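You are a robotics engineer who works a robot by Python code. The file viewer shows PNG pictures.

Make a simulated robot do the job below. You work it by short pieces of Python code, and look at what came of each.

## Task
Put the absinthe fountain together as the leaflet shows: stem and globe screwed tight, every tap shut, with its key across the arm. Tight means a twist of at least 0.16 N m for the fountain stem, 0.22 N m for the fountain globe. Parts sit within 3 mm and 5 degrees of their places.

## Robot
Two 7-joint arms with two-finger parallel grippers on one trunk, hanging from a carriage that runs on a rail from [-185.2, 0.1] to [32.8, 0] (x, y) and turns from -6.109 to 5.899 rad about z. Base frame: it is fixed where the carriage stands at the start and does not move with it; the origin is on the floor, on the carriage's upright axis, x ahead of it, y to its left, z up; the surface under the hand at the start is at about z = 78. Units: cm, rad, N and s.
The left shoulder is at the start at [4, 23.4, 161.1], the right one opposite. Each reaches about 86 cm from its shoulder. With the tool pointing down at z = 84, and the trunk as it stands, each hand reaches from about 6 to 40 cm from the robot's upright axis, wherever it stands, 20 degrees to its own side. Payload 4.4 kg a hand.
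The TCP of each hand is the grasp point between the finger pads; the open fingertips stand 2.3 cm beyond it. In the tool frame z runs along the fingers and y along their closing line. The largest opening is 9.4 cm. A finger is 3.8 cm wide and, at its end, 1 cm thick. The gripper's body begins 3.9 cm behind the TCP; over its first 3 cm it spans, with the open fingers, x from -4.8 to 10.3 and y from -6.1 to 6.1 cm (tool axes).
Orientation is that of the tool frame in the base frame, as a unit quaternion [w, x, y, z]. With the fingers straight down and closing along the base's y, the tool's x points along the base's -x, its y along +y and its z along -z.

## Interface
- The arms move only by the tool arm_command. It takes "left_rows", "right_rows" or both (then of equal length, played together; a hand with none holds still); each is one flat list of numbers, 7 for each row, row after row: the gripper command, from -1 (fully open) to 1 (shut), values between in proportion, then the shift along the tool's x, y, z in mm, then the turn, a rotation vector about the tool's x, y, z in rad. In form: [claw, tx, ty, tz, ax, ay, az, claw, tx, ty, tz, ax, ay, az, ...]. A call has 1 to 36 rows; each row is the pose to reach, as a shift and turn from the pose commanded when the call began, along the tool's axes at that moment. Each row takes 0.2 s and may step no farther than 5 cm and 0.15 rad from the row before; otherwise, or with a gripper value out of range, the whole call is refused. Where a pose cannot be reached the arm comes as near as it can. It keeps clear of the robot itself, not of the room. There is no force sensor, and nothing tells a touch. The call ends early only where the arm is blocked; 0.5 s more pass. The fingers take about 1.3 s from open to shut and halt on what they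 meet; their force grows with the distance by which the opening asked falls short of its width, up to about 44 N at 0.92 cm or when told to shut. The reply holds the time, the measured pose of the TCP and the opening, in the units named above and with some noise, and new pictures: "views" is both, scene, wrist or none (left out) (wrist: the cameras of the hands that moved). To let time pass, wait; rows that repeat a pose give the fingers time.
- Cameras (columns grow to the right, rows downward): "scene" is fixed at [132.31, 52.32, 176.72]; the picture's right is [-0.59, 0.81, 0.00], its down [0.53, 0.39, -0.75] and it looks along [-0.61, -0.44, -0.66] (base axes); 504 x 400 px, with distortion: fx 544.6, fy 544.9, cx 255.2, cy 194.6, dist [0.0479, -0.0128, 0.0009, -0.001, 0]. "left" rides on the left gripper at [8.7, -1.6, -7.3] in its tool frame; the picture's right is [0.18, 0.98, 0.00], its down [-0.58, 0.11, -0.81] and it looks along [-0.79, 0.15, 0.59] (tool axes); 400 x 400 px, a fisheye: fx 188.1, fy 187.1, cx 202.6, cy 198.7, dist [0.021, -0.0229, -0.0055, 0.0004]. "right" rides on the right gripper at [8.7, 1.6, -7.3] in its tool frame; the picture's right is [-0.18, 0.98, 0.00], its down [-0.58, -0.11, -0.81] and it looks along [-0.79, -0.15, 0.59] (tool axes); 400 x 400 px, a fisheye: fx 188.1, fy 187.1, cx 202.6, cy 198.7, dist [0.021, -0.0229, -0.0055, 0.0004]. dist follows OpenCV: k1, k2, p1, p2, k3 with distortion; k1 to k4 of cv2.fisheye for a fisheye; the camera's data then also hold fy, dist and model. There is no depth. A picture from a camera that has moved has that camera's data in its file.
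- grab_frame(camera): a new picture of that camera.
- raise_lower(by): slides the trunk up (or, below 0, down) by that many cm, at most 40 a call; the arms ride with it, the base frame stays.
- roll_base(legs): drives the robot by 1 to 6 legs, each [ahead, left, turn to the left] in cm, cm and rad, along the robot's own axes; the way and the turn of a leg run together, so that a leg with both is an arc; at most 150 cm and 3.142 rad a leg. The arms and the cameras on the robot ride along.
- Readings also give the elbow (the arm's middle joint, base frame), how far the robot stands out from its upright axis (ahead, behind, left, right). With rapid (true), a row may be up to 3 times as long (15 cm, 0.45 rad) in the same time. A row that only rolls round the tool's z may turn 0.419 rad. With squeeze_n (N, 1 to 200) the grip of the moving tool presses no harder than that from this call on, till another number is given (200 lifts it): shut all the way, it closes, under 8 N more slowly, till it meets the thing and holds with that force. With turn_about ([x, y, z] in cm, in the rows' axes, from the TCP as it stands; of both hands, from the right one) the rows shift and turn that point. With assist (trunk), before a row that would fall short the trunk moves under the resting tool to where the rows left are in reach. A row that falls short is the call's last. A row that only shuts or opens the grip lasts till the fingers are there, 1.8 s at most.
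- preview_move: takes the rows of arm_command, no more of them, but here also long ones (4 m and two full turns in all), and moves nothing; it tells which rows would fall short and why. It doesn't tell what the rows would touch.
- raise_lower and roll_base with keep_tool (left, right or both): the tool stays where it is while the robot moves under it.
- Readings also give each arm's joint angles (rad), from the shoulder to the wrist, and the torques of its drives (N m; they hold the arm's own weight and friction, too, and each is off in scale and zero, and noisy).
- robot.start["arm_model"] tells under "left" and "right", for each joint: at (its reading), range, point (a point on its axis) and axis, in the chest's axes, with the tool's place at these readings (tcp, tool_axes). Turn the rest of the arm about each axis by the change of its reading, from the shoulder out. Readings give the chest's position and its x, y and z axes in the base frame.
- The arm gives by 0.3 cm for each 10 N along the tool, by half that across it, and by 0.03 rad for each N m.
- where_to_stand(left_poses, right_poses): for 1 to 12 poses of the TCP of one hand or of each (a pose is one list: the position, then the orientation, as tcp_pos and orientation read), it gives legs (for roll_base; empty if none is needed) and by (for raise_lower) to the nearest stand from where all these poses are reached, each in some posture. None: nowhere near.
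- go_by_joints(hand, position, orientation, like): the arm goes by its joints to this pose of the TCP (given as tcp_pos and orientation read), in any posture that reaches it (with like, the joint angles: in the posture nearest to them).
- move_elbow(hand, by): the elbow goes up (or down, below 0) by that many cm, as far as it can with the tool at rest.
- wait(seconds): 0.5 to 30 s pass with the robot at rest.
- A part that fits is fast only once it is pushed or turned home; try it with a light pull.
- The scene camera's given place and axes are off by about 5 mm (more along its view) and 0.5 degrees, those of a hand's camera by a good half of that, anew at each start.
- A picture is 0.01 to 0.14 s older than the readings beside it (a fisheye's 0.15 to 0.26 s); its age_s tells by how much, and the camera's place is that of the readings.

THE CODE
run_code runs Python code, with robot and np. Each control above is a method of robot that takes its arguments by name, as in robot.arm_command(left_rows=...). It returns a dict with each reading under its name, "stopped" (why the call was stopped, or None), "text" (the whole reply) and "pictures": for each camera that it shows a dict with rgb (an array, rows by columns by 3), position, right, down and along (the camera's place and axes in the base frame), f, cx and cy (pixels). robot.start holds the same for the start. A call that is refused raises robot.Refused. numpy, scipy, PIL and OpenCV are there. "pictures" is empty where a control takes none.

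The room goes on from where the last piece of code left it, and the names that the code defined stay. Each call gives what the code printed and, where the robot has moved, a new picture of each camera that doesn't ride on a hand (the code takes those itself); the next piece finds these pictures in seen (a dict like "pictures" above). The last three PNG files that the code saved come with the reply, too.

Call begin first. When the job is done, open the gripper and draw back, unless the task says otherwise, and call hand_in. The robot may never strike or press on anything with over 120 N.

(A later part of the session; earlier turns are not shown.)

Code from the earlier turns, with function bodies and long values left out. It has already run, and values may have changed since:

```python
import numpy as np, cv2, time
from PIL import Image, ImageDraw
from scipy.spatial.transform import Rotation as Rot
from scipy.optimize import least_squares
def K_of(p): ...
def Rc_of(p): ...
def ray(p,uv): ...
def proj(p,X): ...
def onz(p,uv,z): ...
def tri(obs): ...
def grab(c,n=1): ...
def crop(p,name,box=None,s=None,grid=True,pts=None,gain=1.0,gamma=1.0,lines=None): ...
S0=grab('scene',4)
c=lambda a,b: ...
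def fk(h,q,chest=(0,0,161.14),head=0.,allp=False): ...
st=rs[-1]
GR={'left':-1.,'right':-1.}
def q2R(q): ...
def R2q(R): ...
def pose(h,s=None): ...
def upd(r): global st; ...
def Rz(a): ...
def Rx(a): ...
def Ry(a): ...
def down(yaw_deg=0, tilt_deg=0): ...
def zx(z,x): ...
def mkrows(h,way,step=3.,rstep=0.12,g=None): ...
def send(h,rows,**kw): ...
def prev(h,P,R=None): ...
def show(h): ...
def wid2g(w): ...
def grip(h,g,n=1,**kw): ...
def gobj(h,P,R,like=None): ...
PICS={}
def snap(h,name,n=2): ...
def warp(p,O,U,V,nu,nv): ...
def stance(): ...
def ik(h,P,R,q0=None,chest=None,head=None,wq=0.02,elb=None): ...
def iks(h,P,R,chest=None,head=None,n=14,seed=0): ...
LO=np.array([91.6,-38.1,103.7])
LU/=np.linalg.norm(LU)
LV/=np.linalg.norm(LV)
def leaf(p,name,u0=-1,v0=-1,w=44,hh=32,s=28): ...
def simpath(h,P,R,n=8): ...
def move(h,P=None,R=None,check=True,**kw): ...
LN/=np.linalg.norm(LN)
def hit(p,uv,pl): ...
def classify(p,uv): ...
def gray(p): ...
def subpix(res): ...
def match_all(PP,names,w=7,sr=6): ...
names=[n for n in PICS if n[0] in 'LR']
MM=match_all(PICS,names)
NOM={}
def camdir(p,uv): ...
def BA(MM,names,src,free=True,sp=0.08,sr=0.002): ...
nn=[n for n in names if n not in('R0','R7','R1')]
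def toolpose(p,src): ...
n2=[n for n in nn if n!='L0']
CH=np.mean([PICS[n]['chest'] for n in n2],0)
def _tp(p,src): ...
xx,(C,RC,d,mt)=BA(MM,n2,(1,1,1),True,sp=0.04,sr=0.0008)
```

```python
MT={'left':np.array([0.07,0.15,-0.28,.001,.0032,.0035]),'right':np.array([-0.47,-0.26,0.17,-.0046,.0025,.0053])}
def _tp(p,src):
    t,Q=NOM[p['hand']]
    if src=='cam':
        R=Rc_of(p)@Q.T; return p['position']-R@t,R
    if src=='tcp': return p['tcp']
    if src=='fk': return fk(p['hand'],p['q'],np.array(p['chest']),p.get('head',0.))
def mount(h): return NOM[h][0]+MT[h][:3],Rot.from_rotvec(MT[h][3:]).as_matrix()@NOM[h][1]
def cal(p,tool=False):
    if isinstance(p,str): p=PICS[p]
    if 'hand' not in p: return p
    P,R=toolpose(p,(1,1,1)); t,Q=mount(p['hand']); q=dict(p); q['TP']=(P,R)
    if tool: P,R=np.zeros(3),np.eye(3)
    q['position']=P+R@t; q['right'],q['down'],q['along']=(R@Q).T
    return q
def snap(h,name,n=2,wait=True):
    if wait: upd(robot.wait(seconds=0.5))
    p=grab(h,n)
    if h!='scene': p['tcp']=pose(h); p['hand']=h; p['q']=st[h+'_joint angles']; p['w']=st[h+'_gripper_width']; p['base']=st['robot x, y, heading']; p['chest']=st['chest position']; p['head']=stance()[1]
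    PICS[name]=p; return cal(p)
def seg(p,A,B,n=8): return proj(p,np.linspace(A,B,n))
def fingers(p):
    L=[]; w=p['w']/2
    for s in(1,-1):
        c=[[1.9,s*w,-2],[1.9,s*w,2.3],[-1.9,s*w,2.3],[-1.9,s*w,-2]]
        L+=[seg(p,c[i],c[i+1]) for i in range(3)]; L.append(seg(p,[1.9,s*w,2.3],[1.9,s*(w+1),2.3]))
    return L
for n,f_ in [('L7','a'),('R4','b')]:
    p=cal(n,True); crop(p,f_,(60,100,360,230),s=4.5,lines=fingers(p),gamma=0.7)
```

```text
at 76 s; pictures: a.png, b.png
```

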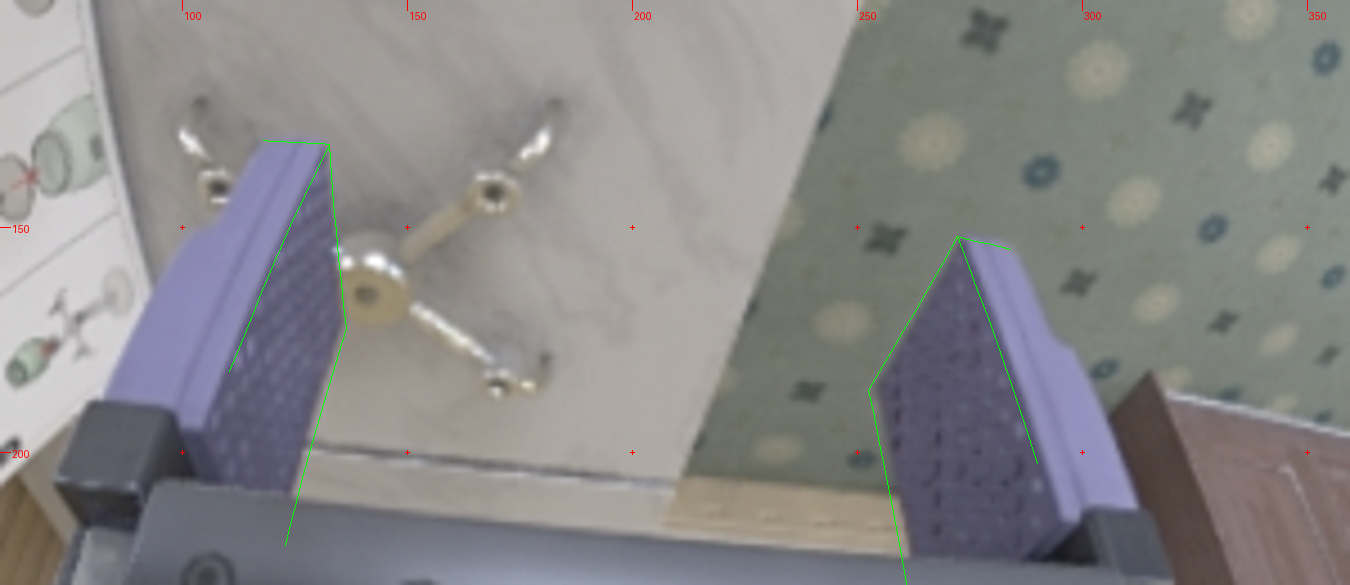

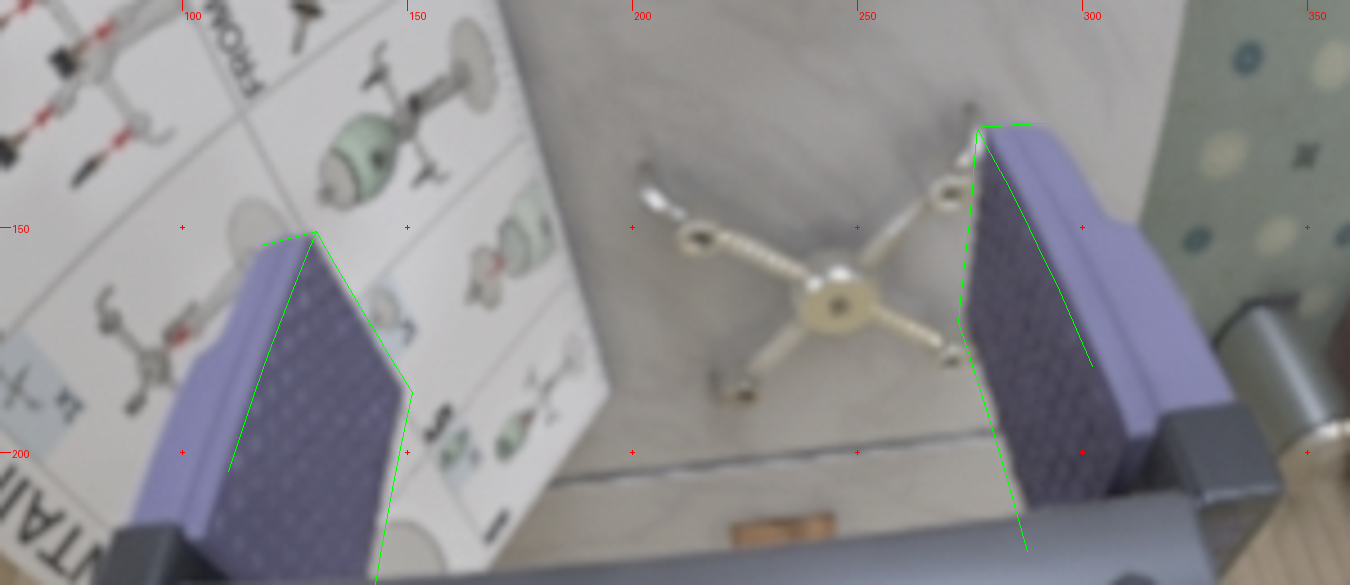

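```python
move('right',[56,-17,116],down(0,0),fix=False)
r=upd(robot.raise_lower(by=-10)); print(st['chest position'],st['left_tcp_pos'],st['right_tcp_pos'])
move('left',[48,12,99],down(-135,25),fix=False); p=snap('left','L13',3); crop(p,'a',(50,0,350,220),s=4)
```

```text
right P [ 55.94 -17.05 116.02] z [-0.004  0.002 -1.   ] x [-1.     0.006  0.004] w 9.39 q [-0.257, 0.237, -0.377, 2.225, 0.127, -1.897, 0.473] elb [27.6, -31.01, 124.65] t7 -0.06
   err 0.08 0.007 out [37.4, 10.4, 48.2, 38.0]
[29.98, 0.0, 151.07] [61.91, 14.06, 100.05] [55.99, -17.04, 106.17]
left P [48.07 12.05 99.04] z [-0.303 -0.294 -0.906] x [ 0.641  0.641 -0.422] w 9.41 q [0.41, 0.757, -1.496, 2.03, 0.88, -1.11, -1.112] elb [46.0, 46.93, 123.98] t7 0.04
   err 0.09 0.006 out [31.3, 10.3, 53.7, 38.1]
at 84 s; pictures: scene, a.png
```

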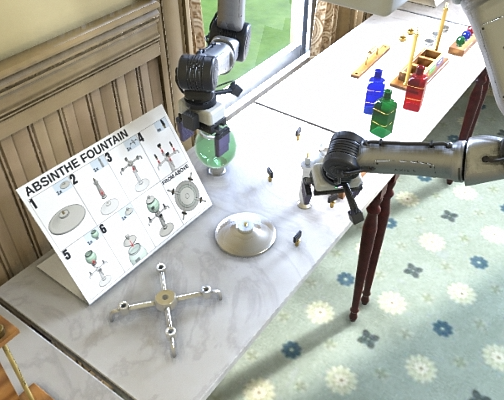

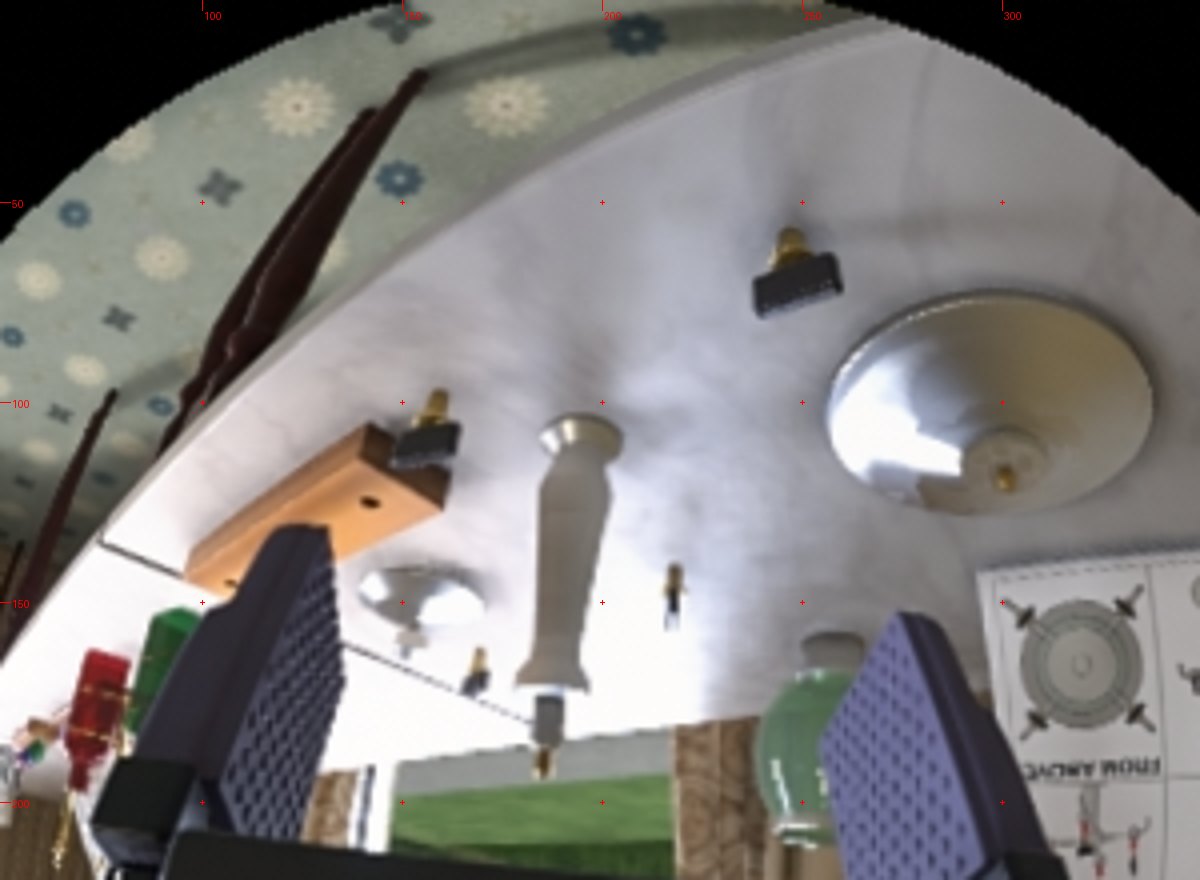

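```python
def gridimg(im,x0,y0,s,flipy=True,step=1,lab=1,flipx=False):
    I=Image.fromarray(im); D=ImageDraw.Draw(I); H,W=im.shape[:2]
    sx=-1 if flipx else 1; sy=-1 if flipy else 1
    xs=np.arange(np.ceil(min(x0,x0+sx*W/s)/step),max(x0,x0+sx*W/s)/step)*step; ys=np.arange(np.ceil(min(y0,y0+sy*H/s)/step),max(y0,y0+sy*H/s)/step)*step
    for x in xs:
        a=(x-x0)*s*sx; D.text((a-6,0),f'{x:g}',fill=(255,0,0))
        for y in ys:
            b=(y-y0)*s*sy; D.line([(a-2,b),(a+2,b)],fill=(255,0,0)); D.line([(a,b-2),(a,b+2)],fill=(255,0,0))
    for y in ys: D.text((0,(y-y0)*s*sy-5),f'{y:g}',fill=(255,0,0))
    return I
def tone(im,gamma=1,auto=False):
    a=im/255.
    if auto:
        lo,hi=np.percentile(a,[0.5,99.5]); a=np.clip((a-lo)/(hi-lo+1e-6),0,1)
    return (a**gamma*255).astype(np.uint8)
def side(p,xy,z0,z1,hw,s=50,gamma=1,step=1,auto=False):
    d=np.array([xy[0],xy[1],0])-p['position']*[1,1,0]; d/=np.linalg.norm(d); U=np.array([d[1],-d[0],0])
    im=warp(p,np.array([xy[0],xy[1],z1])-U*hw,U/s,[0,0,-1/s],int(2*hw*s),int((z1-z0)*s))
    return gridimg(tone(im,gamma,auto),-hw,z1,s,step=step)
def top(p,xy,z,hw,s=50,gamma=1,step=1,circ=None,auto=False):
    im=warp(p,[xy[0]-hw,xy[1]+hw,z],[1/s,0,0],[0,-1/s,0],int(2*hw*s),int(2*hw*s))
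    I=gridimg(tone(im,gamma,auto),xy[0]-hw,xy[1]+hw,s,step=step)
    if circ:
        D=ImageDraw.Draw(I)
        for r in circ: D.ellipse([(hw-r)*s,(hw-r)*s,(hw+r)*s,(hw+r)*s],outline=(0,255,0))
    return I
def tile(Is,name,cols=None):
    cols=cols or len(Is); w=max(i.width for i in Is); h=max(i.height for i in Is); rows=-(-len(Is)//cols)
    O=Image.new('RGB',(w*cols,h*rows))
    for k,i in enumerate(Is): O.paste(i,((k%cols)*w,(k//cols)*h))
    O.save(name+'.png')
d=ray(S0,(415,18)); print('trunk bottom',[S0['position']+d*t for t in (112,118,124,130)])
move('left',[38,6,99],down(-110,20),fix=False); p=snap('left','L14',3)
move('left',[36,-1,100],down(-90,0),fix=False); p=snap('left','L15',3)
crop(PICS['L14'],'a',(100,20,300,220),s=5); crop(PICS['L15'],'b',(100,20,300,220),s=5)
```

```text
trunk bottom [array([ 34.456,  18.277, 134.181]), array([ 29.213,  16.453, 131.902]), array([ 23.971,  14.63 , 129.623]), array([ 18.729,  12.806, 127.344])]
left P [38.09  5.74 99.12] z [-0.113 -0.328 -0.938] x [ 0.317  0.883 -0.347] w 9.41 q [0.061, 0.635, -1.457, 2.14, 0.284, -1.196, -0.475] elb [36.07, 43.35, 119.17] t7 -0.04
   err 0.3 0.009 out [31.3, 10.3, 49.9, 38.1]
left P [36.06 -0.83 99.96] z [-0.003  0.    -1.   ] x [ 0.003  1.    -0.   ] w 9.41 q [-0.068, 0.298, -1.438, 2.021, -0.028, -1.719, -0.133] elb [31.58, 31.54, 114.42] t7 -0.05
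   err 0.18 0.004 out [31.3, 10.3, 37.7, 38.1]
at 89 s; pictures: scene, a.png, b.png
```

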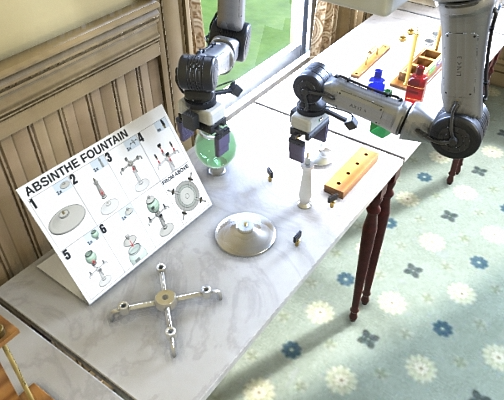

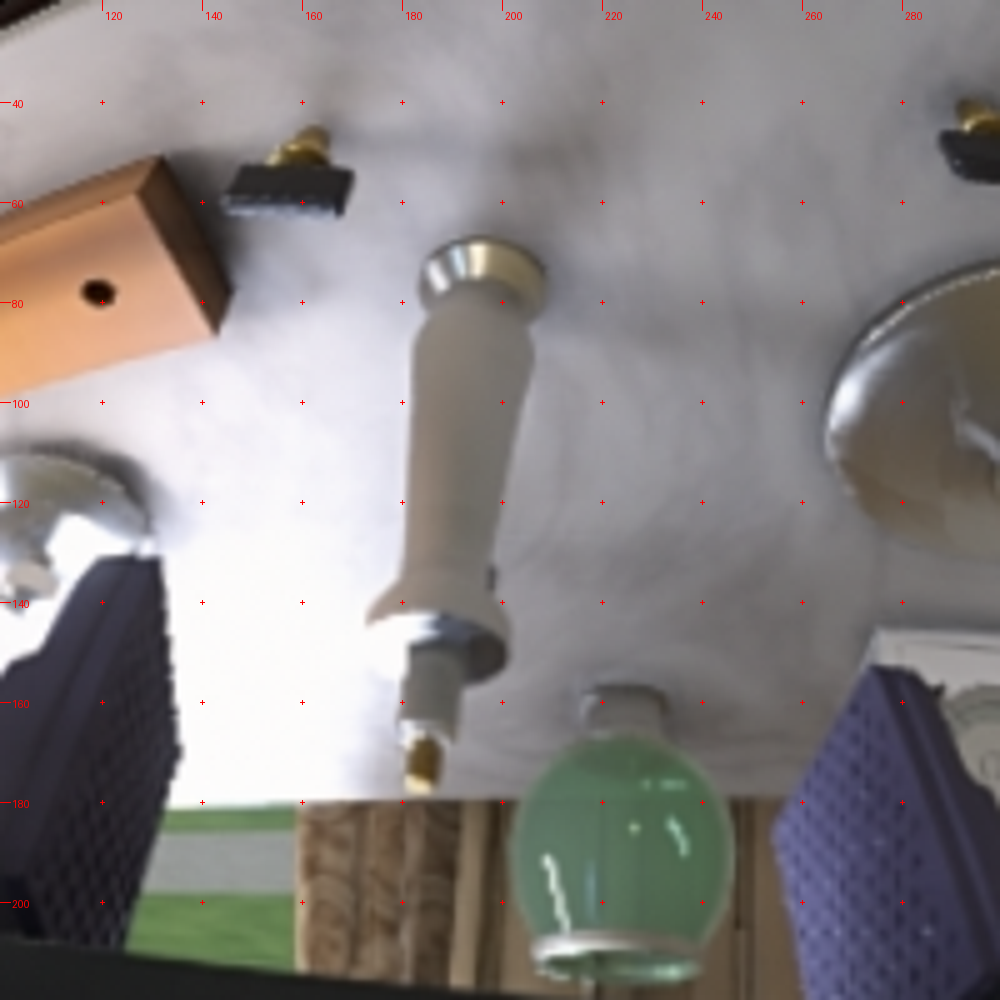

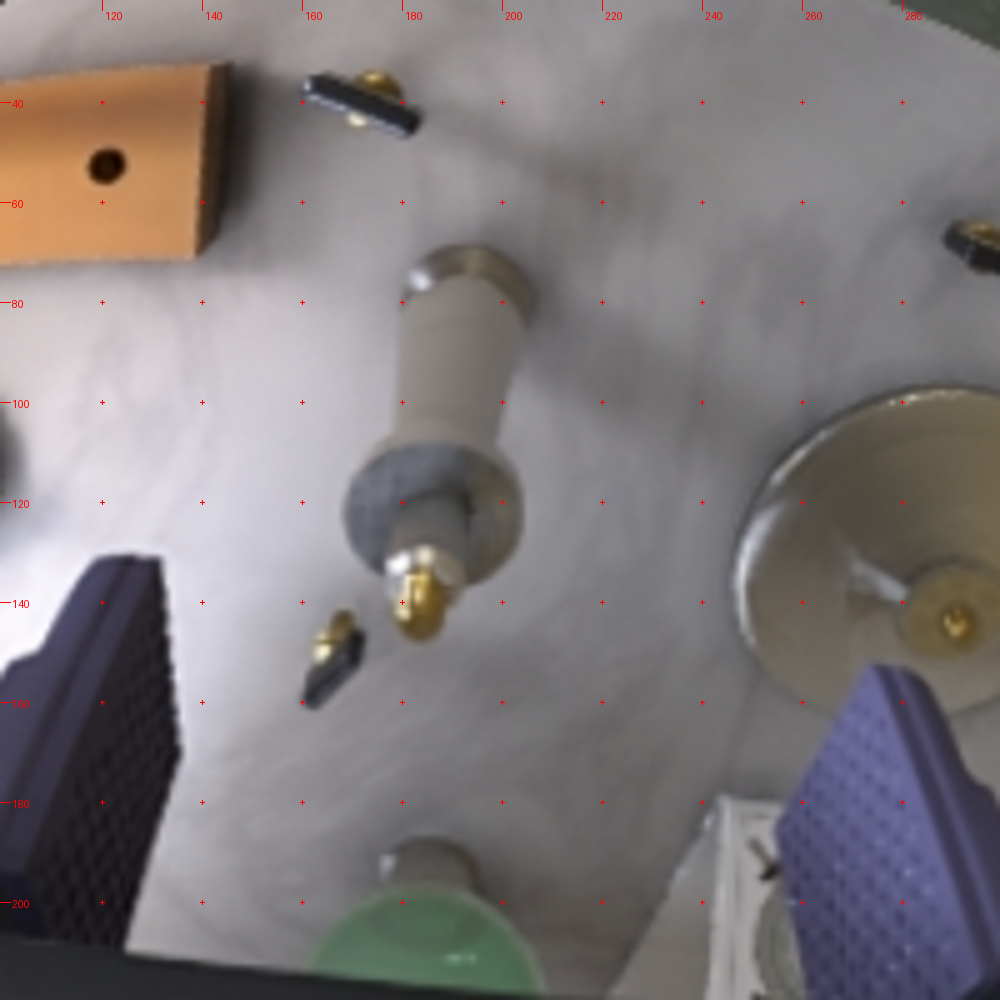

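```python
move('left',[36,-1,100],down(-160,0),fix=False); p=snap('left','L16',3)
move('left',[36,-1,100],down(-20,0),fix=False); p=snap('left','L17',3)
tile([crop(PICS[n],None,(130,50,250,190),s=5) for n in ['L16','L17']],'a')
```

```text
left P [ 35.74  -1.12 100.04] z [-0.001 -0.004 -1.   ] x [ 0.939  0.344 -0.003] w 9.41 q [0.278, 0.278, -1.801, 2.021, 0.208, -1.682, -0.969] elb [43.23, 30.69, 115.81] t7 -0.02
   err 0.29 0.005 out [31.3, 10.3, 37.4, 38.1]
left P [35.93 -1.01 99.9 ] z [-0.003  0.009 -1.   ] x [-0.939  0.344  0.005] w 9.41 q [-0.407, 0.185, -1.082, 2.014, -0.278, -1.663, 0.695] elb [20.66, 27.67, 116.34] t7 0.0
   err 0.12 0.009 out [31.3, 16.9, 35.1, 38.1]
at 98 s; pictures: scene, a.png
```

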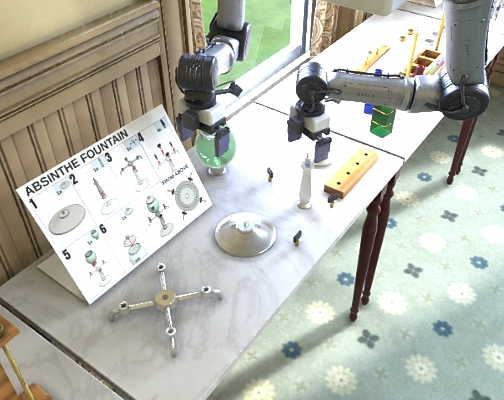

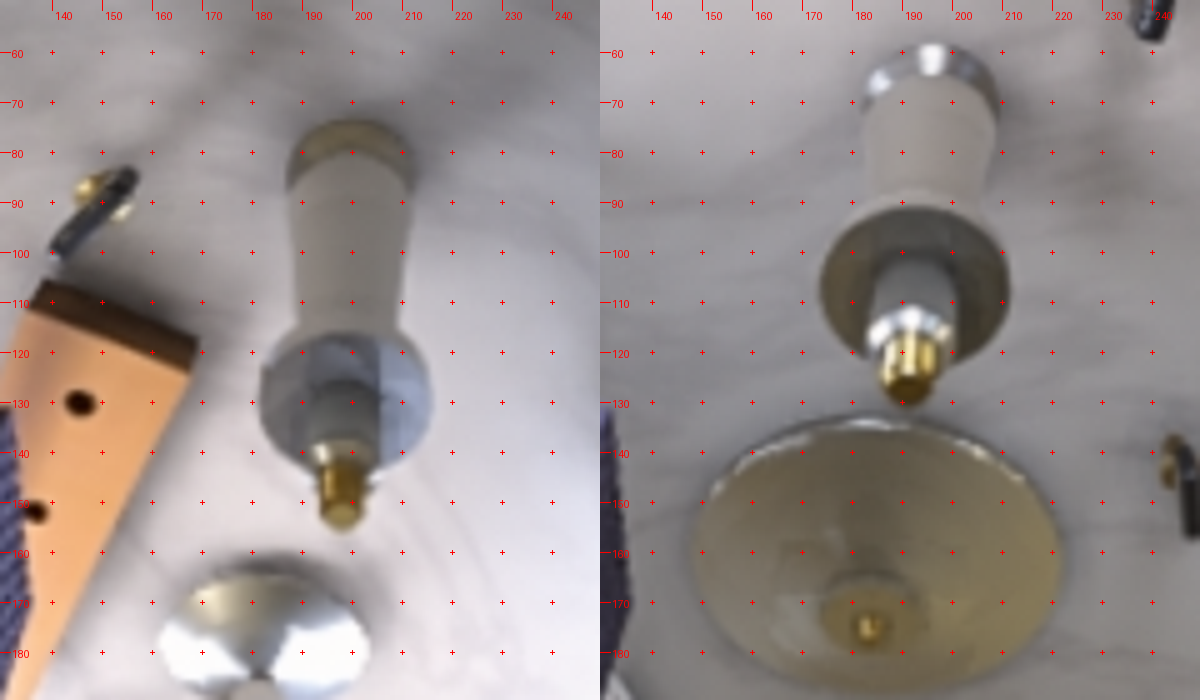

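```python
print('tip',tri([(cal('L15'),(183.2,145)),(cal('L16'),(198,152.7)),(cal('L17'),(190.8,127.5)),(cal('L14'),(183.2,176.7))]))
Xf,e=tri([(cal('L15'),(186.2,122.7)),(cal('L16'),(198.7,130.5)),(cal('L17'),(192.5,107)),(cal('L14'),(187.3,149.3))]); print('flange',Xf,e)
tile([side(cal(n),Xf[:2],76,96,3,s=45) for n in ['L13','L14','L15','L17']],'a')
tile([top(cal(n),Xf[:2],Xf[2],2.5,s=80,circ=[1.7]) for n in ['L14','L15','L16','L17']],'b',2)
```

```text
tip (array([34.627, -1.498, 95.198]), [array([-0.7, -0.6]), array([0.2, 0.3]), array([0.1, 0.5]), array([ 0.4, -0.1])])
flange [34.644 -1.51  91.654] [array([-0.5,  0. ]), array([ 0.2, -0.2]), array([-0.1,  1.1]), array([-0.5, -0.4])]
at 98 s; pictures: a.png, b.png
```

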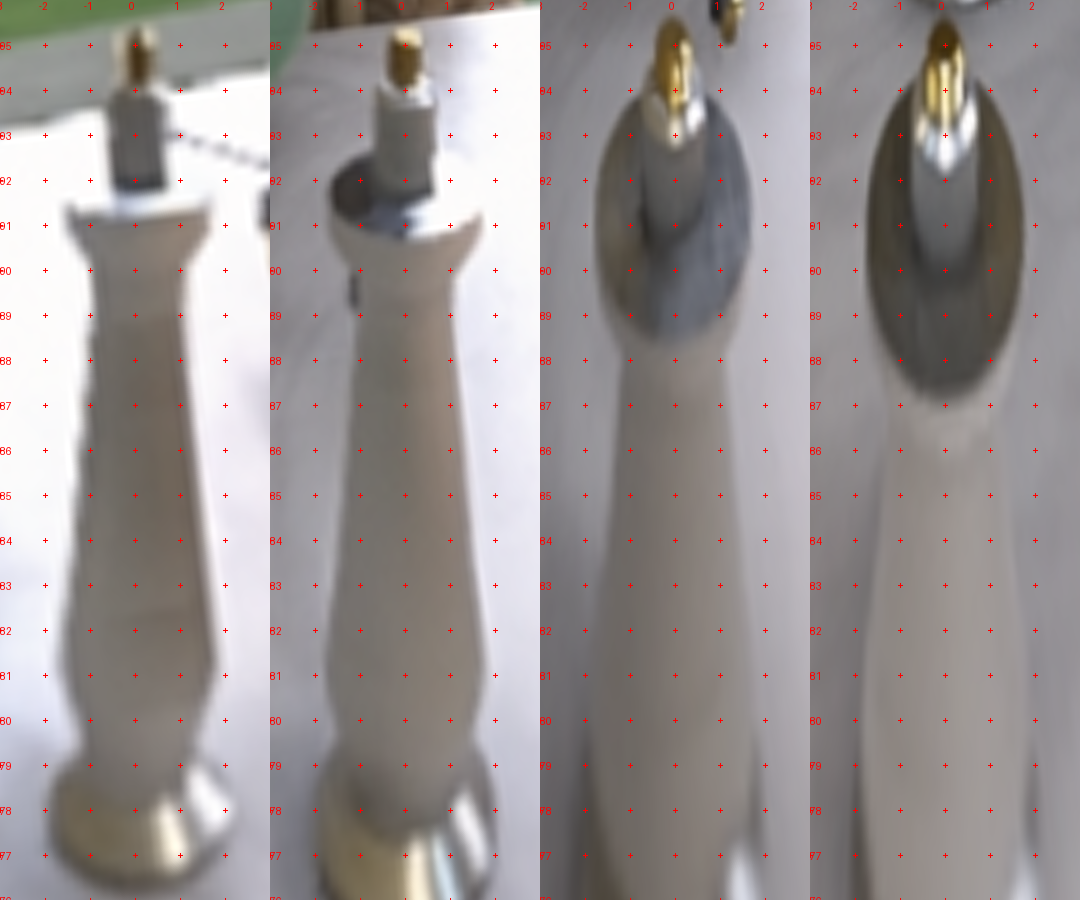

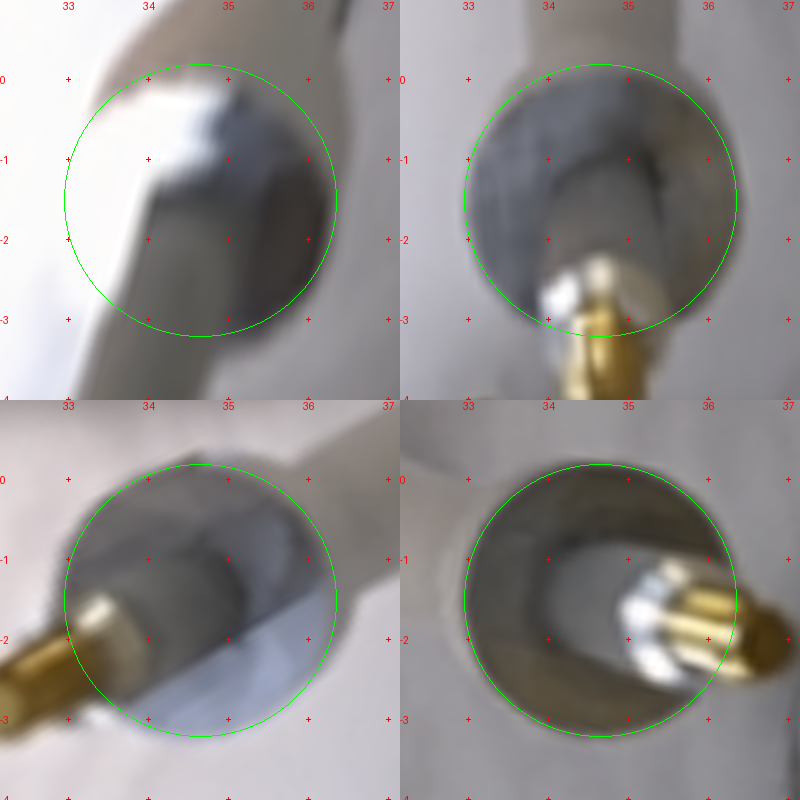

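```python
STEM=np.array([34.64,-1.51]); ZT=77.8
move('left',[46,4,101],down(-20,0),fix=False)
move('right',[48,-26,106],down(0,0),fix=False)
move('left',[53.5,-7,92],down(-20,0),fix=False); snap('left','L18',3)
move('left',[53.5,-7,92],down(-90,0),fix=False); snap('left','L19',3)
move('left',[53.5,-7,92],down(-160,0),fix=False); snap('left','L20',3)
tile([crop(PICS[n],None,(130,50,260,180),s=4) for n in ['L18','L19','L20']],'a')
```

```text
left P [ 46.17   4.22 101.2 ] z [ 0.004 -0.001 -1.   ] x [-0.941  0.339 -0.004] w 9.41 q [-0.269, 0.237, -0.892, 2.091, -0.066, -1.738, 0.555] elb [25.77, 30.18, 115.13] t7 0.05
   err 0.34 0.005 out [31.3, 11.2, 37.4, 38.1]
Traceback (most recent call last):
  File "code24", line 4, in <module>
    move('right',[48,-26,106],down(0,0),fix=False)
    ~~~~^^^^^^^^^^^^^^^^^^^^^^^^^^^^^^^^^^^^^^^^^^
  File "code14", line 14, in move
    if ymin<-36 or emax>0.3: raise RuntimeError(f'check: elbow y {ymin:.1f} ik err {emax:.2f} q {o[-1][0]}')
                             ^^^^^^^^^^^^^^^^^^^^^^^^^^^^^^^^^^^^^^^^^^^^^^^^^^^^^^^^^^^^^^^^^^^^^^^^^^^^^^^
RuntimeError: check: elbow y -38.5 ik err 0.00 q [-0.578  0.429 -0.164  2.377  0.26  -1.708  0.419]
at 99 s; pictures: scene
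```

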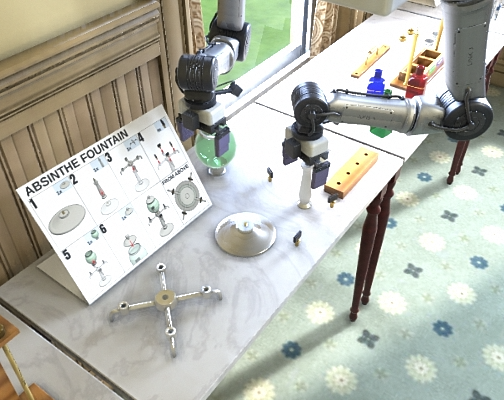

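```python
r=upd(robot.roll_base(legs=[[0,0,-0.87]])); print(r['text'])
```

```text
time: 102.0
left_tcp_pos: [43.4, -9.9, 101.21]
left_orientation: [0.002, 0.578, 0.816, -0.001]
left_gripper_width: 9.41
left_joint angles: [-0.269, 0.237, -0.892, 2.091, -0.068, -1.738, 0.555]
left_joint torques: [0.31, -2.27, -1.54, 7.22, 0.14, 0.09, 0.0]
left_elbow: [50.56, 22.08, 115.26]
right_tcp_pos: [33.03, -31.05, 106.02]
right_orientation: [-0.001, 0.43, 0.903, 0.002]
right_gripper_width: 9.39
right_joint angles: [-0.257, 0.239, -0.379, 2.224, 0.129, -1.895, 0.475]
right_joint torques: [2.31, 0.55, 0.84, 7.52, -0.17, -0.13, -0.06]
right_elbow: [4.0, -17.83, 114.74]
trunk travel left (down, up): [-64.8, 12.2]
robot x, y, heading: [29.41, 0.1, -0.885]
stands out: [31.3, 11.3, 37.4, 38.1]
chest position: [29.72, -0.04, 151.17]
chest axes: [[0.6325, -0.7745, 0.0], [0.7745, 0.6325, 0.0], [0.0, 0.0, 1.0]]
at 102 s; pictures: scene
```

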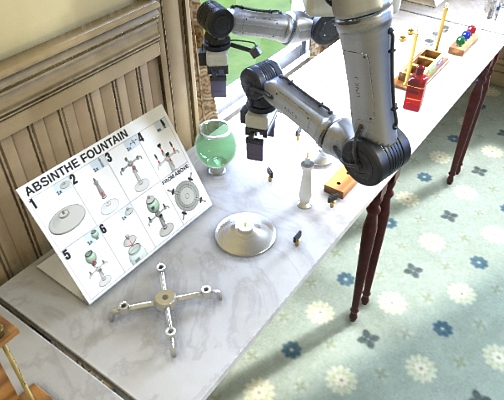

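```python
print(fk('left',st['left_joint angles'],*stance())[0])
move('left',[53.5,-7,100],down(-70,0),fix=False)
move('left',[53.5,-7,92],down(-20,0),fix=False); snap('left','L18',3)
move('left',[53.5,-7,92],down(-90,0),fix=False); snap('left','L19',3)
move('left',[53.5,-7,92],down(-170,0),fix=False); snap('left','L20',3)
tile([crop(PICS[n],None,(150,70,230,150),s=5.5) for n in ['L18','L19','L20']],'a')
```

```text
[ 43.178  -9.941 101.203]
left P [53.39 -6.8  99.86] z [ 0.002 -0.004 -1.   ] x [-0.339  0.941 -0.004] w 9.41 q [-0.264, 0.426, -0.703, 2.124, 0.134, -1.642, 0.466] elb [56.79, 25.95, 117.15] t7 0.05
   err 0.27 0.006 out [31.3, 10.3, 44.9, 38.1]
left P [53.39 -7.33 92.02] z [-0.003  0.007 -1.   ] x [-0.941  0.339  0.005] w 9.41 q [-0.394, 0.159, -0.44, 1.859, -0.031, -1.443, 1.009] elb [46.44, 23.73, 115.85] t7 -0.02
   err 0.35 0.008 out [31.3, 15.1, 34.8, 38.1]
left P [53.71 -6.86 92.09] z [ 0.  0. -1.] x [-0.003  1.     0.   ] w 9.41 q [-0.178, 0.466, -0.831, 1.869, 0.169, -1.401, 0.202] elb [59.37, 24.28, 116.69] t7 0.03
   err 0.27 0.003 out [31.3, 10.3, 46.1, 38.1]
left P [53.32 -6.94 92.06] z [ 0.002 -0.002 -1.   ] x [0.986 0.169 0.002] w 9.41 q [0.148, 0.614, -1.29, 1.862, 0.316, -1.314, -0.836] elb [68.93, 19.52, 119.24] t7 0.04
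   err 0.2 0.005 out [31.3, 10.3, 49.9, 38.1]
at 113 s; pictures: scene, a.png
```

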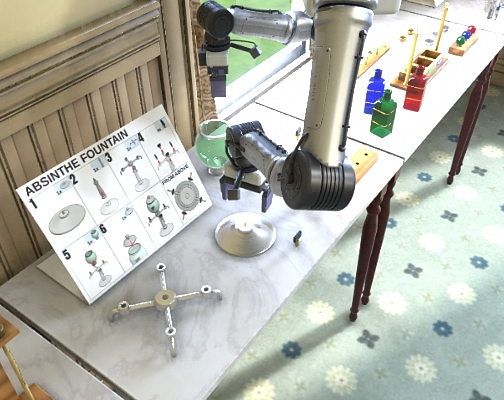

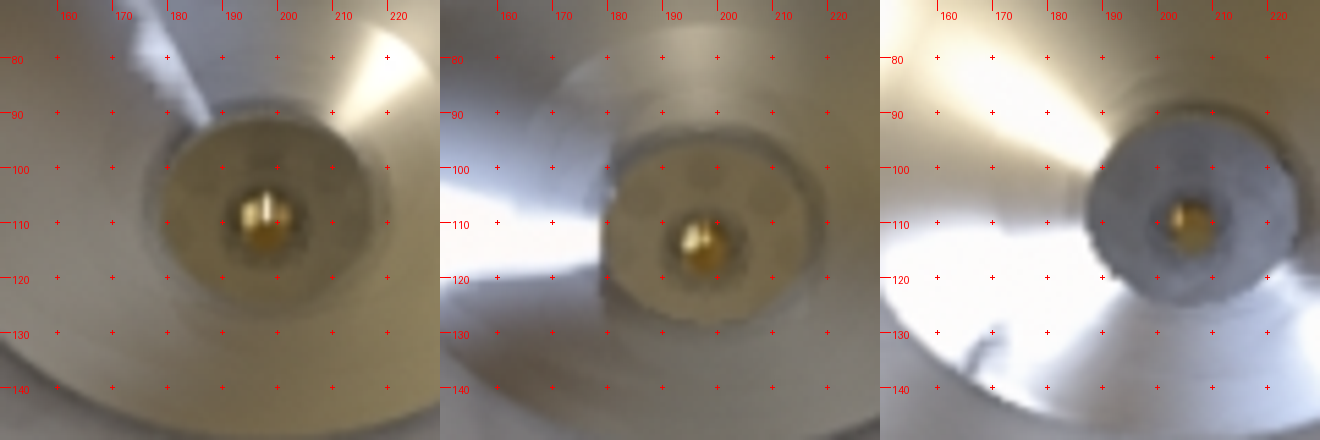

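```python
Xb,e=tri([(cal('L18'),(198,107.7)),(cal('L19'),(197.6,111.6)),(cal('L20'),(206.4,107.5))]); print('boss',Xb,e)
print('stud top',tri([(cal('L18'),(197.8,112.3)),(cal('L19'),(197.2,116.5)),(cal('L20'),(206.4,113))]))
tile([top(cal(n),Xb[:2],Xb[2],2.8,s=75,circ=[0.4,2.0]) for n in ['L18','L19','L20']],'a')
move('left',[58,0,92],down(-130,20),fix=False)
move('left',[58,-1,88],down(-125,35),fix=False); p=snap('left','L21',3)
tile([side(p,Xb[:2],75,85,8,s=70)],'b')
```

```text
boss [53.337 -7.567 80.966] [array([0.2, 0. ]), array([-0.2,  0.1]), array([ 0.1, -0.1])]
stud top (array([53.297, -7.557, 82.17 ]), [array([0.3, 0. ]), array([-0.4,  0.2]), array([ 0.1, -0.3])])
left P [58.16  0.11 91.72] z [-0.214 -0.259 -0.942] x [ 0.602  0.725 -0.336] w 9.41 q [-0.136, 0.871, -1.007, 1.895, 0.501, -0.759, -0.442] elb [70.09, 30.43, 124.92] t7 -0.07
   err 0.34 0.009 out [31.3, 10.3, 58.6, 38.1]
left P [58.03 -0.94 88.11] z [-0.335 -0.471 -0.816] x [ 0.467  0.669 -0.578] w 9.41 q [-0.051, 0.859, -1.15, 1.674, 0.836, -0.307, -0.658] elb [71.07, 28.45, 124.49] t7 0.04
   err 0.13 0.007 out [31.3, 10.3, 58.0, 38.1]
at 117 s; pictures: scene, a.png, b.png
```

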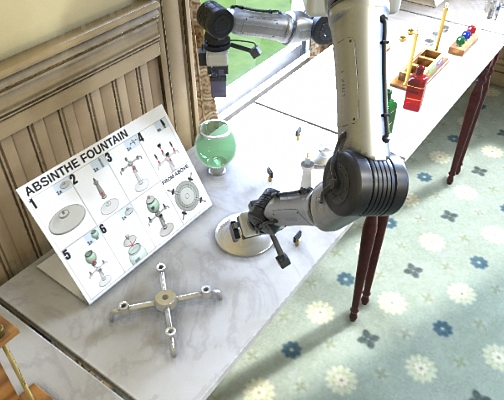

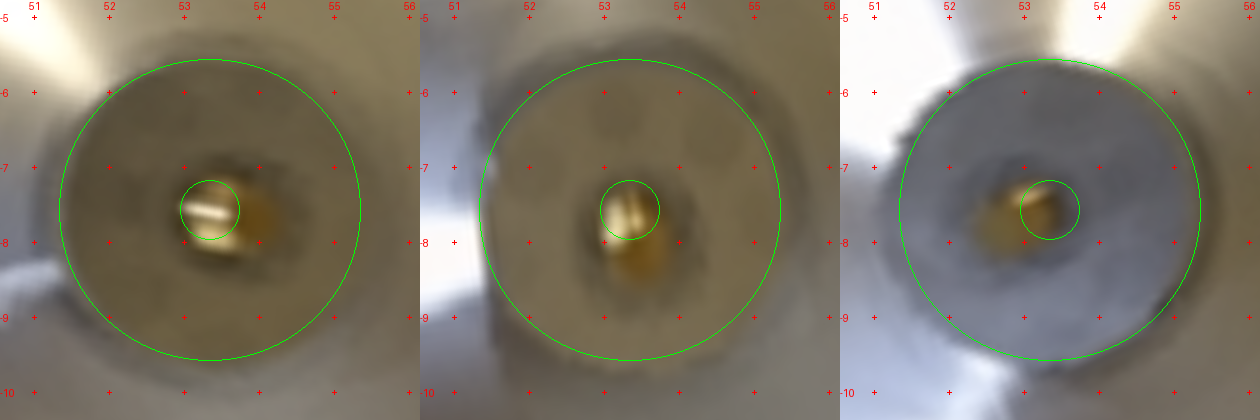

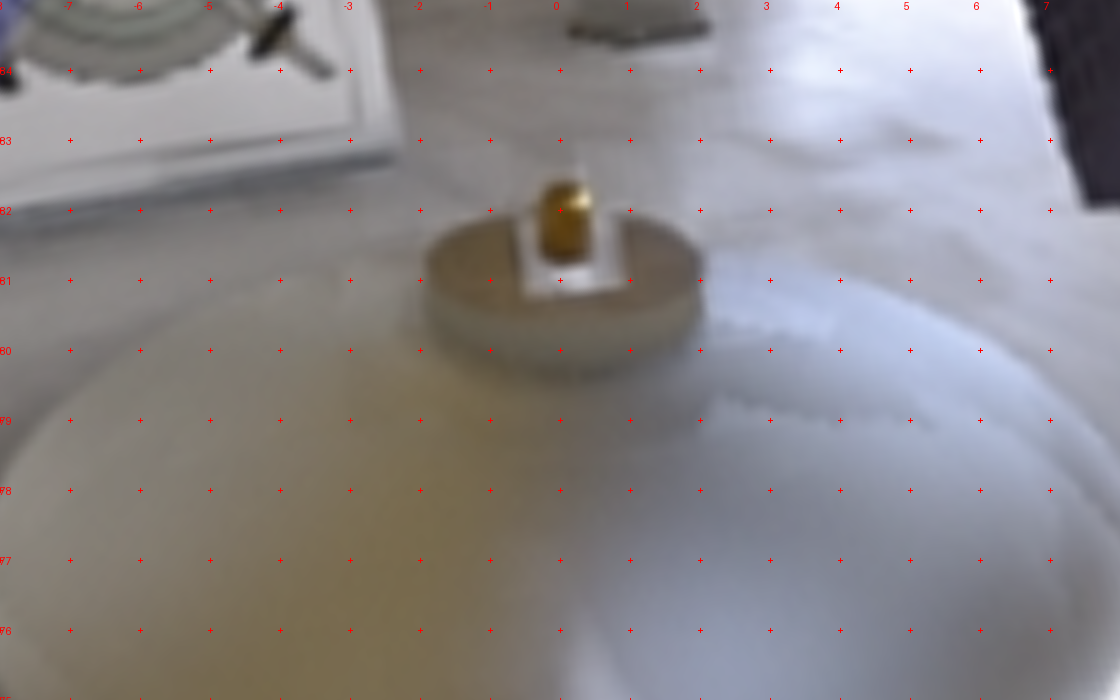

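```python
BASE=np.array([53.33,-7.57])
move('left',[55,-2,101],down(-100,0),fix=False)
move('left',[*STEM,102],down(-70,0),fix=False)
def roll(h,a,dz=0.,rate=0.3,g=None,hold=2,**kw):
    g=GR[h] if g is None else g
    n=max(1,int(np.ceil(abs(a)/rate))); rows=[[g,0,0,10*dz*i/n,0,0,a*i/n] for i in range(1,n+1)]; rows+=rows[-1:]*hold
    return send(h,rows,**kw)
def tq(h,n=4):
    a=[]
    for i in range(n): upd(robot.wait(seconds=0.5)); a.append(st[h+'_joint torques'])
    return np.mean(a,0)
for a in [-1.0,-1.0,0.3,0.3,0.1,-0.1,-0.1]:
    r=roll('left',a); print(a,st['left_joint angles'],st['left_tcp_pos'],st['left_joint torques'][6],tq('left'))
print(r['text'])
```

```text
left P [ 54.93  -2.22 101.24] z [-0.002 -0.007 -1.   ] x [ 0.168  0.986 -0.007] w 9.41 q [-0.26, 0.648, -0.791, 2.229, 0.229, -1.566, 0.101] elb [62.93, 29.44, 120.38] t7 -0.04
   err 0.33 0.009 out [31.3, 10.3, 52.3, 38.1]
left P [ 34.44  -1.37 101.57] z [ 0.008  0.004 -1.   ] x [-0.341  0.94   0.001] w 9.41 q [-0.555, 0.241, -0.991, 2.142, -0.344, -1.639, 0.611] elb [44.0, 30.05, 118.75] t7 -0.03
   err 0.49 0.009 out [31.3, 21.8, 37.6, 38.1]
-1.0 [-0.806, 0.023, -0.726, 2.142, -0.497, -1.489, 1.274] [34.54, -1.49, 101.76] -0.05 [-8.165 -3.645 -4.877  6.215  0.09   0.05  -0.027]
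-1.0 [-0.923, -0.122, -0.6, 2.145, -0.55, -1.384, 2.086] [34.44, -1.33, 101.72] -0.04 [-9.057 -4.175 -5.137  6.003  0.098  0.06  -0.03 ]
0.3 [-0.867, -0.045, -0.663, 2.145, -0.527, -1.435, 1.878] [34.45, -1.34, 101.74] -0.01 [-8.855 -4.062 -5.13   6.015  0.107  0.06  -0.015]
0.3 [-0.798, 0.037, -0.737, 2.145, -0.483, -1.494, 1.684] [34.49, -1.37, 101.75] 0.02 [-8.36  -3.712 -4.742  6.335  0.103  0.057 -0.003]
0.1 [-0.775, 0.058, -0.759, 2.143, -0.475, -1.511, 1.616] [34.49, -1.42, 101.69] -0.04 [-8.22  -3.783 -4.655  6.378  0.113  0.068 -0.007]
-0.1 [-0.794, 0.04, -0.74, 2.145, -0.485, -1.496, 1.693] [34.46, -1.38, 101.66] -0.02 [-8.255 -3.613 -4.748  6.24   0.107  0.068 -0.02 ]
-0.1 [-0.819, 0.012, -0.716, 2.147, -0.499, -1.482, 1.752] [34.59, -1.4, 101.72] 0.0 [-8.37  -3.745 -4.965  6.235  0.11   0.092 -0.005]
time: 140.2
left_tcp_pos: [34.59, -1.4, 101.72]
left_orientation: [0.002, -0.136, 0.991, 0.002]
left_gripper_width: 9.41
left_joint angles: [-0.819, 0.012, -0.716, 2.147, -0.499, -1.482, 1.752]
left_joint torques: [-7.97, -4.14, -4.94, 6.06, 0.08, 0.17, 0.0]
left_elbow: [32.79, 30.59, 123.82]
right_tcp_pos: [33.07, -31.04, 106.02]
right_orientation: [-0.001, 0.43, 0.903, 0.002]
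right_gripper_width: 9.39
right_joint angles: [-0.257, 0.237, -0.379, 2.224, 0.129, -1.895, 0.475]
right_joint torques: [2.12, 1.09, 1.04, 7.44, -0.04, -0.08, -0.1]
right_elbow: [4.47, -17.63, 114.75]
left joints allow a turn about the tool's z of: [6.283, -0.524]
trunk travel left (down, up): [-64.8, 12.2]
robot x, y, heading: [29.41, 0.1, -0.883]
stands out: [31.3, 29.8, 30.5, 38.1]
chest position: [29.85, 0.0, 151.12]
chest axes: [[0.6332, -0.774, 0.0], [0.774, 0.6332, 0.0001], [-0.0001, 0.0, 1.0]]
at 142 s; pictures: scene
```

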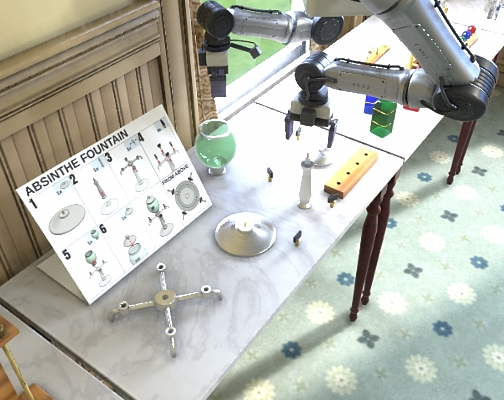

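```python
from scipy.ndimage import map_coordinates
from scipy.optimize import minimize
def fitcirc(p,C,r,ang=None,rng=0.3,dr=0.05,cap=25,fitz=False,fitr=False):
    im=cv2.GaussianBlur(p['rgb'].astype(np.float32),(0,0),0.6)
    a=np.linspace(0,2*np.pi,90,endpoint=False) if ang is None else np.radians(ang)
    U=np.c_[np.cos(a),np.sin(a),0*a]
    def sc(c,r):
        v=[]
        for rr in(r-dr,r+dr):
            uv=proj(p,c+U*rr); v.append(np.stack([map_coordinates(im[...,k],[uv[:,1],uv[:,0]],order=1,mode='nearest') for k in range(3)],1))
        g=np.linalg.norm(v[0]-v[1],axis=1); return np.mean(np.log1p(g/cap*3))
    C=np.array(C,float); best=max(((sc(C+[x,y,0],r),x,y) for x in np.arange(-rng,rng+1e-6,0.04) for y in np.arange(-rng,rng+1e-6,0.04)))
    x0=[best[1],best[2]]+([0.] if fitz or fitr else [])
    un=lambda x:(C+[x[0],x[1],x[2] if fitz else 0],r+(x[2] if fitr else 0))
    s=minimize(lambda x:-sc(*un(x)),x0,method='Nelder-Mead',options=dict(xatol=1e-3,fatol=1e-5,initial_simplex=np.vstack([x0,x0+0.03*np.eye(len(x0))])))
    c,rr=un(s.x); return c,rr,-s.fun
def intool(p,X):
    P,R=p['TP']; return R.T@(np.array(X)-P)
def nudge(h,d,rv=(0,0,0),hold=2,n=1,**kw):
    # shift d (cm) and turn rv in base axes, relative to the commanded pose
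    R=pose(h)[1]; a=R.T@np.array(d,float)*10; b=R.T@np.array(rv,float)
    n=max(n,int(np.ceil(np.linalg.norm(d)/3)),int(np.ceil(np.linalg.norm(rv)/0.12)))
    rows=[[GR[h],*(a*i/n),*(b*i/n)] for i in range(1,n+1)]; rows+=rows[-1:]*hold
    return send(h,rows,**kw)
move('left',[*STEM,101],down(20,0),fix=False)
move('left',[*STEM,96.5],down(20,0)); p=snap('left','L22',3)
c_,r_,s_=fitcirc(p,[*STEM,91.65],1.72,fitr=True); print(c_,r_,s_,intool(p,c_),p['TP'][0],p['TP'][1][:,2])
tile([top(p,c_[:2],91.65,2.5,s=100,circ=[r_]),crop(p,None,(130,60,280,210),s=3.3)],'a')
for n in ['L15','L16','L17']: print(fitcirc(cal(n),[*STEM,91.65],1.72,fitr=True))
```

```text
left P [ 34.66  -1.67 101.01] z [-0.004 -0.001 -1.   ] x [-0.939 -0.344  0.004] w 9.41 q [-0.826, -0.009, -0.686, 2.126, -0.49, -1.447, 1.803] elb [32.55, 30.25, 124.03] t7 -0.06
   err 0.16 0.005 out [31.3, 29.9, 30.3, 38.1]
left P [34.6  -1.3  96.54] z [-0.002 -0.    -1.   ] x [-0.939 -0.343  0.002] w 9.41 q [-0.784, 0.003, -0.648, 1.99, -0.447, -1.339, 1.838] elb [33.5, 29.64, 122.99] t7 -0.02
   err 0.22 0.002 out [31.3, 28.8, 30.4, 38.1]
[34.711 -1.384 91.65 ] 1.7290873811825296 1.6514263153076172 [-0.091 -0.068  4.878] [34.617 -1.346 96.528] [-0.003 -0.001 -1.   ]
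(array([34.709, -1.583, 91.65 ]), np.float64(1.7261174481368342), np.float64(1.5103071928024292))
(array([34.54 , -1.523, 91.65 ]), np.float64(1.7281102708225173), np.float64(1.5467301607131958))
(array([34.651, -1.502, 91.65 ]), np.float64(1.7239859628402108), np.float64(1.9643449783325195))
at 146 s; pictures: scene, a.png
```

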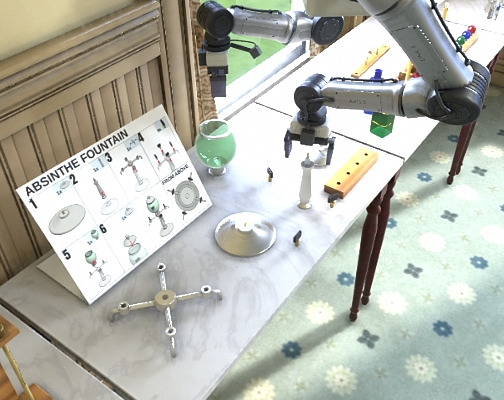

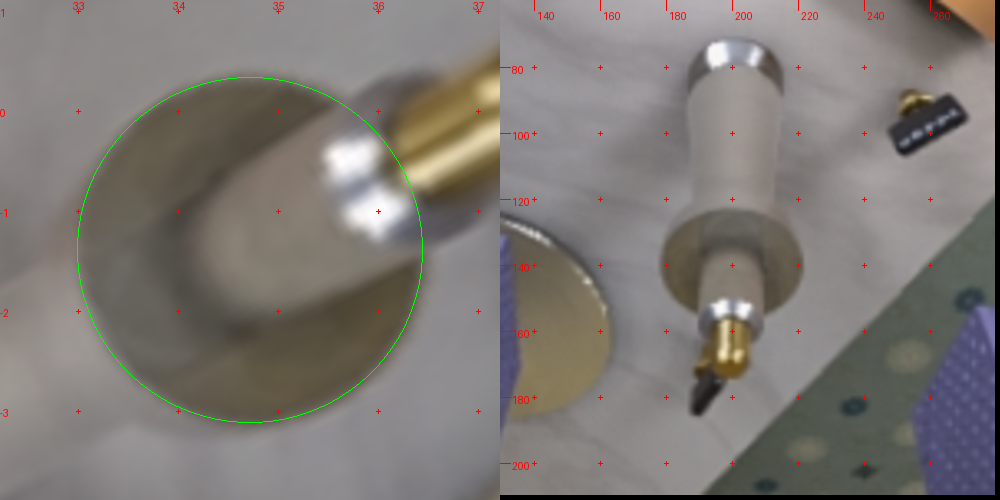

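```python
R=pose('left')[1]
nudge('left',np.array([0,0,-2.3])+R@np.array([-0.03,-0.06,0]),n=3); p=snap('left','L23',3)
c_,r_,s_=fitcirc(p,[*STEM,91.7],1.725); print(c_,r_,s_,intool(p,c_),p['TP'][0],p['TP'][1][:,2])
c2,r2,s2=fitcirc(p,[*STEM,91.7],1.725,fitz=True); print(c2,intool(p,c2))
def circ3(C,r,n=40,R=np.eye(3)):
    a=np.linspace(0,2*np.pi,n); return np.array(C)+np.c_[np.cos(a),np.sin(a),0*a]@R.T*r
pt=cal('L23',True); z0=intool(p,c_)[2]
crop(p,'a',(140,60,260,220),s=6,lines=[proj(pt,circ3([0,0,z0+dz],r)) for dz,r in [(0,1.725),(13.9,2.0),(-2.1,.65),(-3.55,.3)]])
```

```text
[34.693 -1.459 91.7  ] 1.725 1.5365142822265625 [-0.125 -0.102  2.427] [34.548 -1.405 94.127] [-0.003 -0.    -1.   ]
[34.702 -1.448 91.663] [-0.137 -0.094  2.464]
at 148 s; pictures: scene, a.png
```

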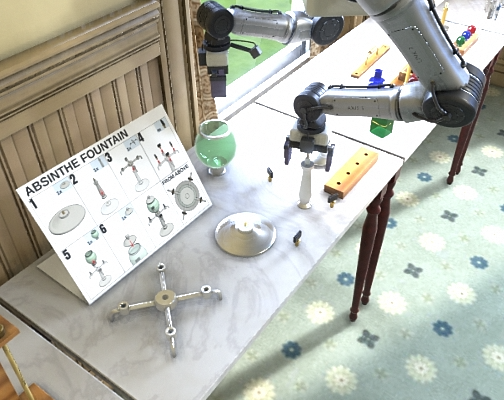

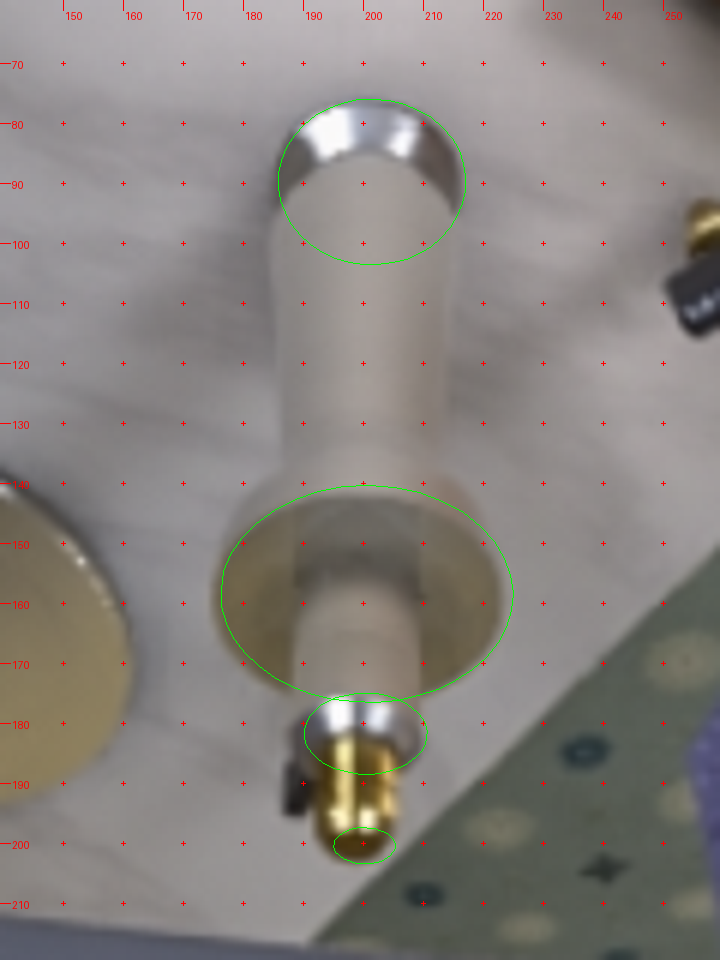

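```python
for it in range(4):
    e=intool(p,c_)
    if np.hypot(e[0],e[1])<0.035: break
    nudge('left',pose('left')[1]@np.array([e[0],e[1],0])*0.9); p=snap('left','L24',3)
    c_,r_,s_=fitcirc(p,[*STEM,91.68],1.725); print(c_,intool(p,c_),p['TP'][0],p['TP'][1][:,2])
T0=tq('left'); print(T0)
grip('left',wid2g(2.6))
grip('left',1,squeeze_n=8); upd(robot.wait(seconds=1)); print(st['left_gripper_width'])
grip('left',1,squeeze_n=200)
p=snap('left','L25',3); print(st['left_gripper_width'],p['TP'][0])
pt=cal('L25',True); z0=intool(p,c_)[2]
crop(p,'a',(140,60,260,220),s=6,lines=[proj(pt,circ3([0,0,z0+dz],r)) for dz,r in [(0,1.725),(13.9,2.0),(-2.1,.65),(-3.55,.3)]])
```

```text
[34.738 -1.422 91.68 ] [-0.13   0.011  2.493] [34.627 -1.474 94.173] [-0.003 -0.001 -1.   ]
[34.719 -1.348 91.68 ] [-0.045 -0.017  2.574] [34.679 -1.346 94.254] [-0.003 -0.001 -1.   ]
[34.722 -1.344 91.68 ] [-0.049 -0.014  2.577] [34.678 -1.346 94.257] [-0.003 -0.001 -1.   ]
[34.723 -1.348 91.68 ] [ 0.047 -0.053  2.586] [34.756 -1.281 94.266] [-0.003 -0.    -1.   ]
[-7.928 -4.075 -4.662  6.005  0.1    0.062 -0.007]
left width 3.23
left width 3.28
3.28
left width 3.26
3.26 [34.763 -1.342 94.195]
at 159 s; pictures: scene, a.png
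```

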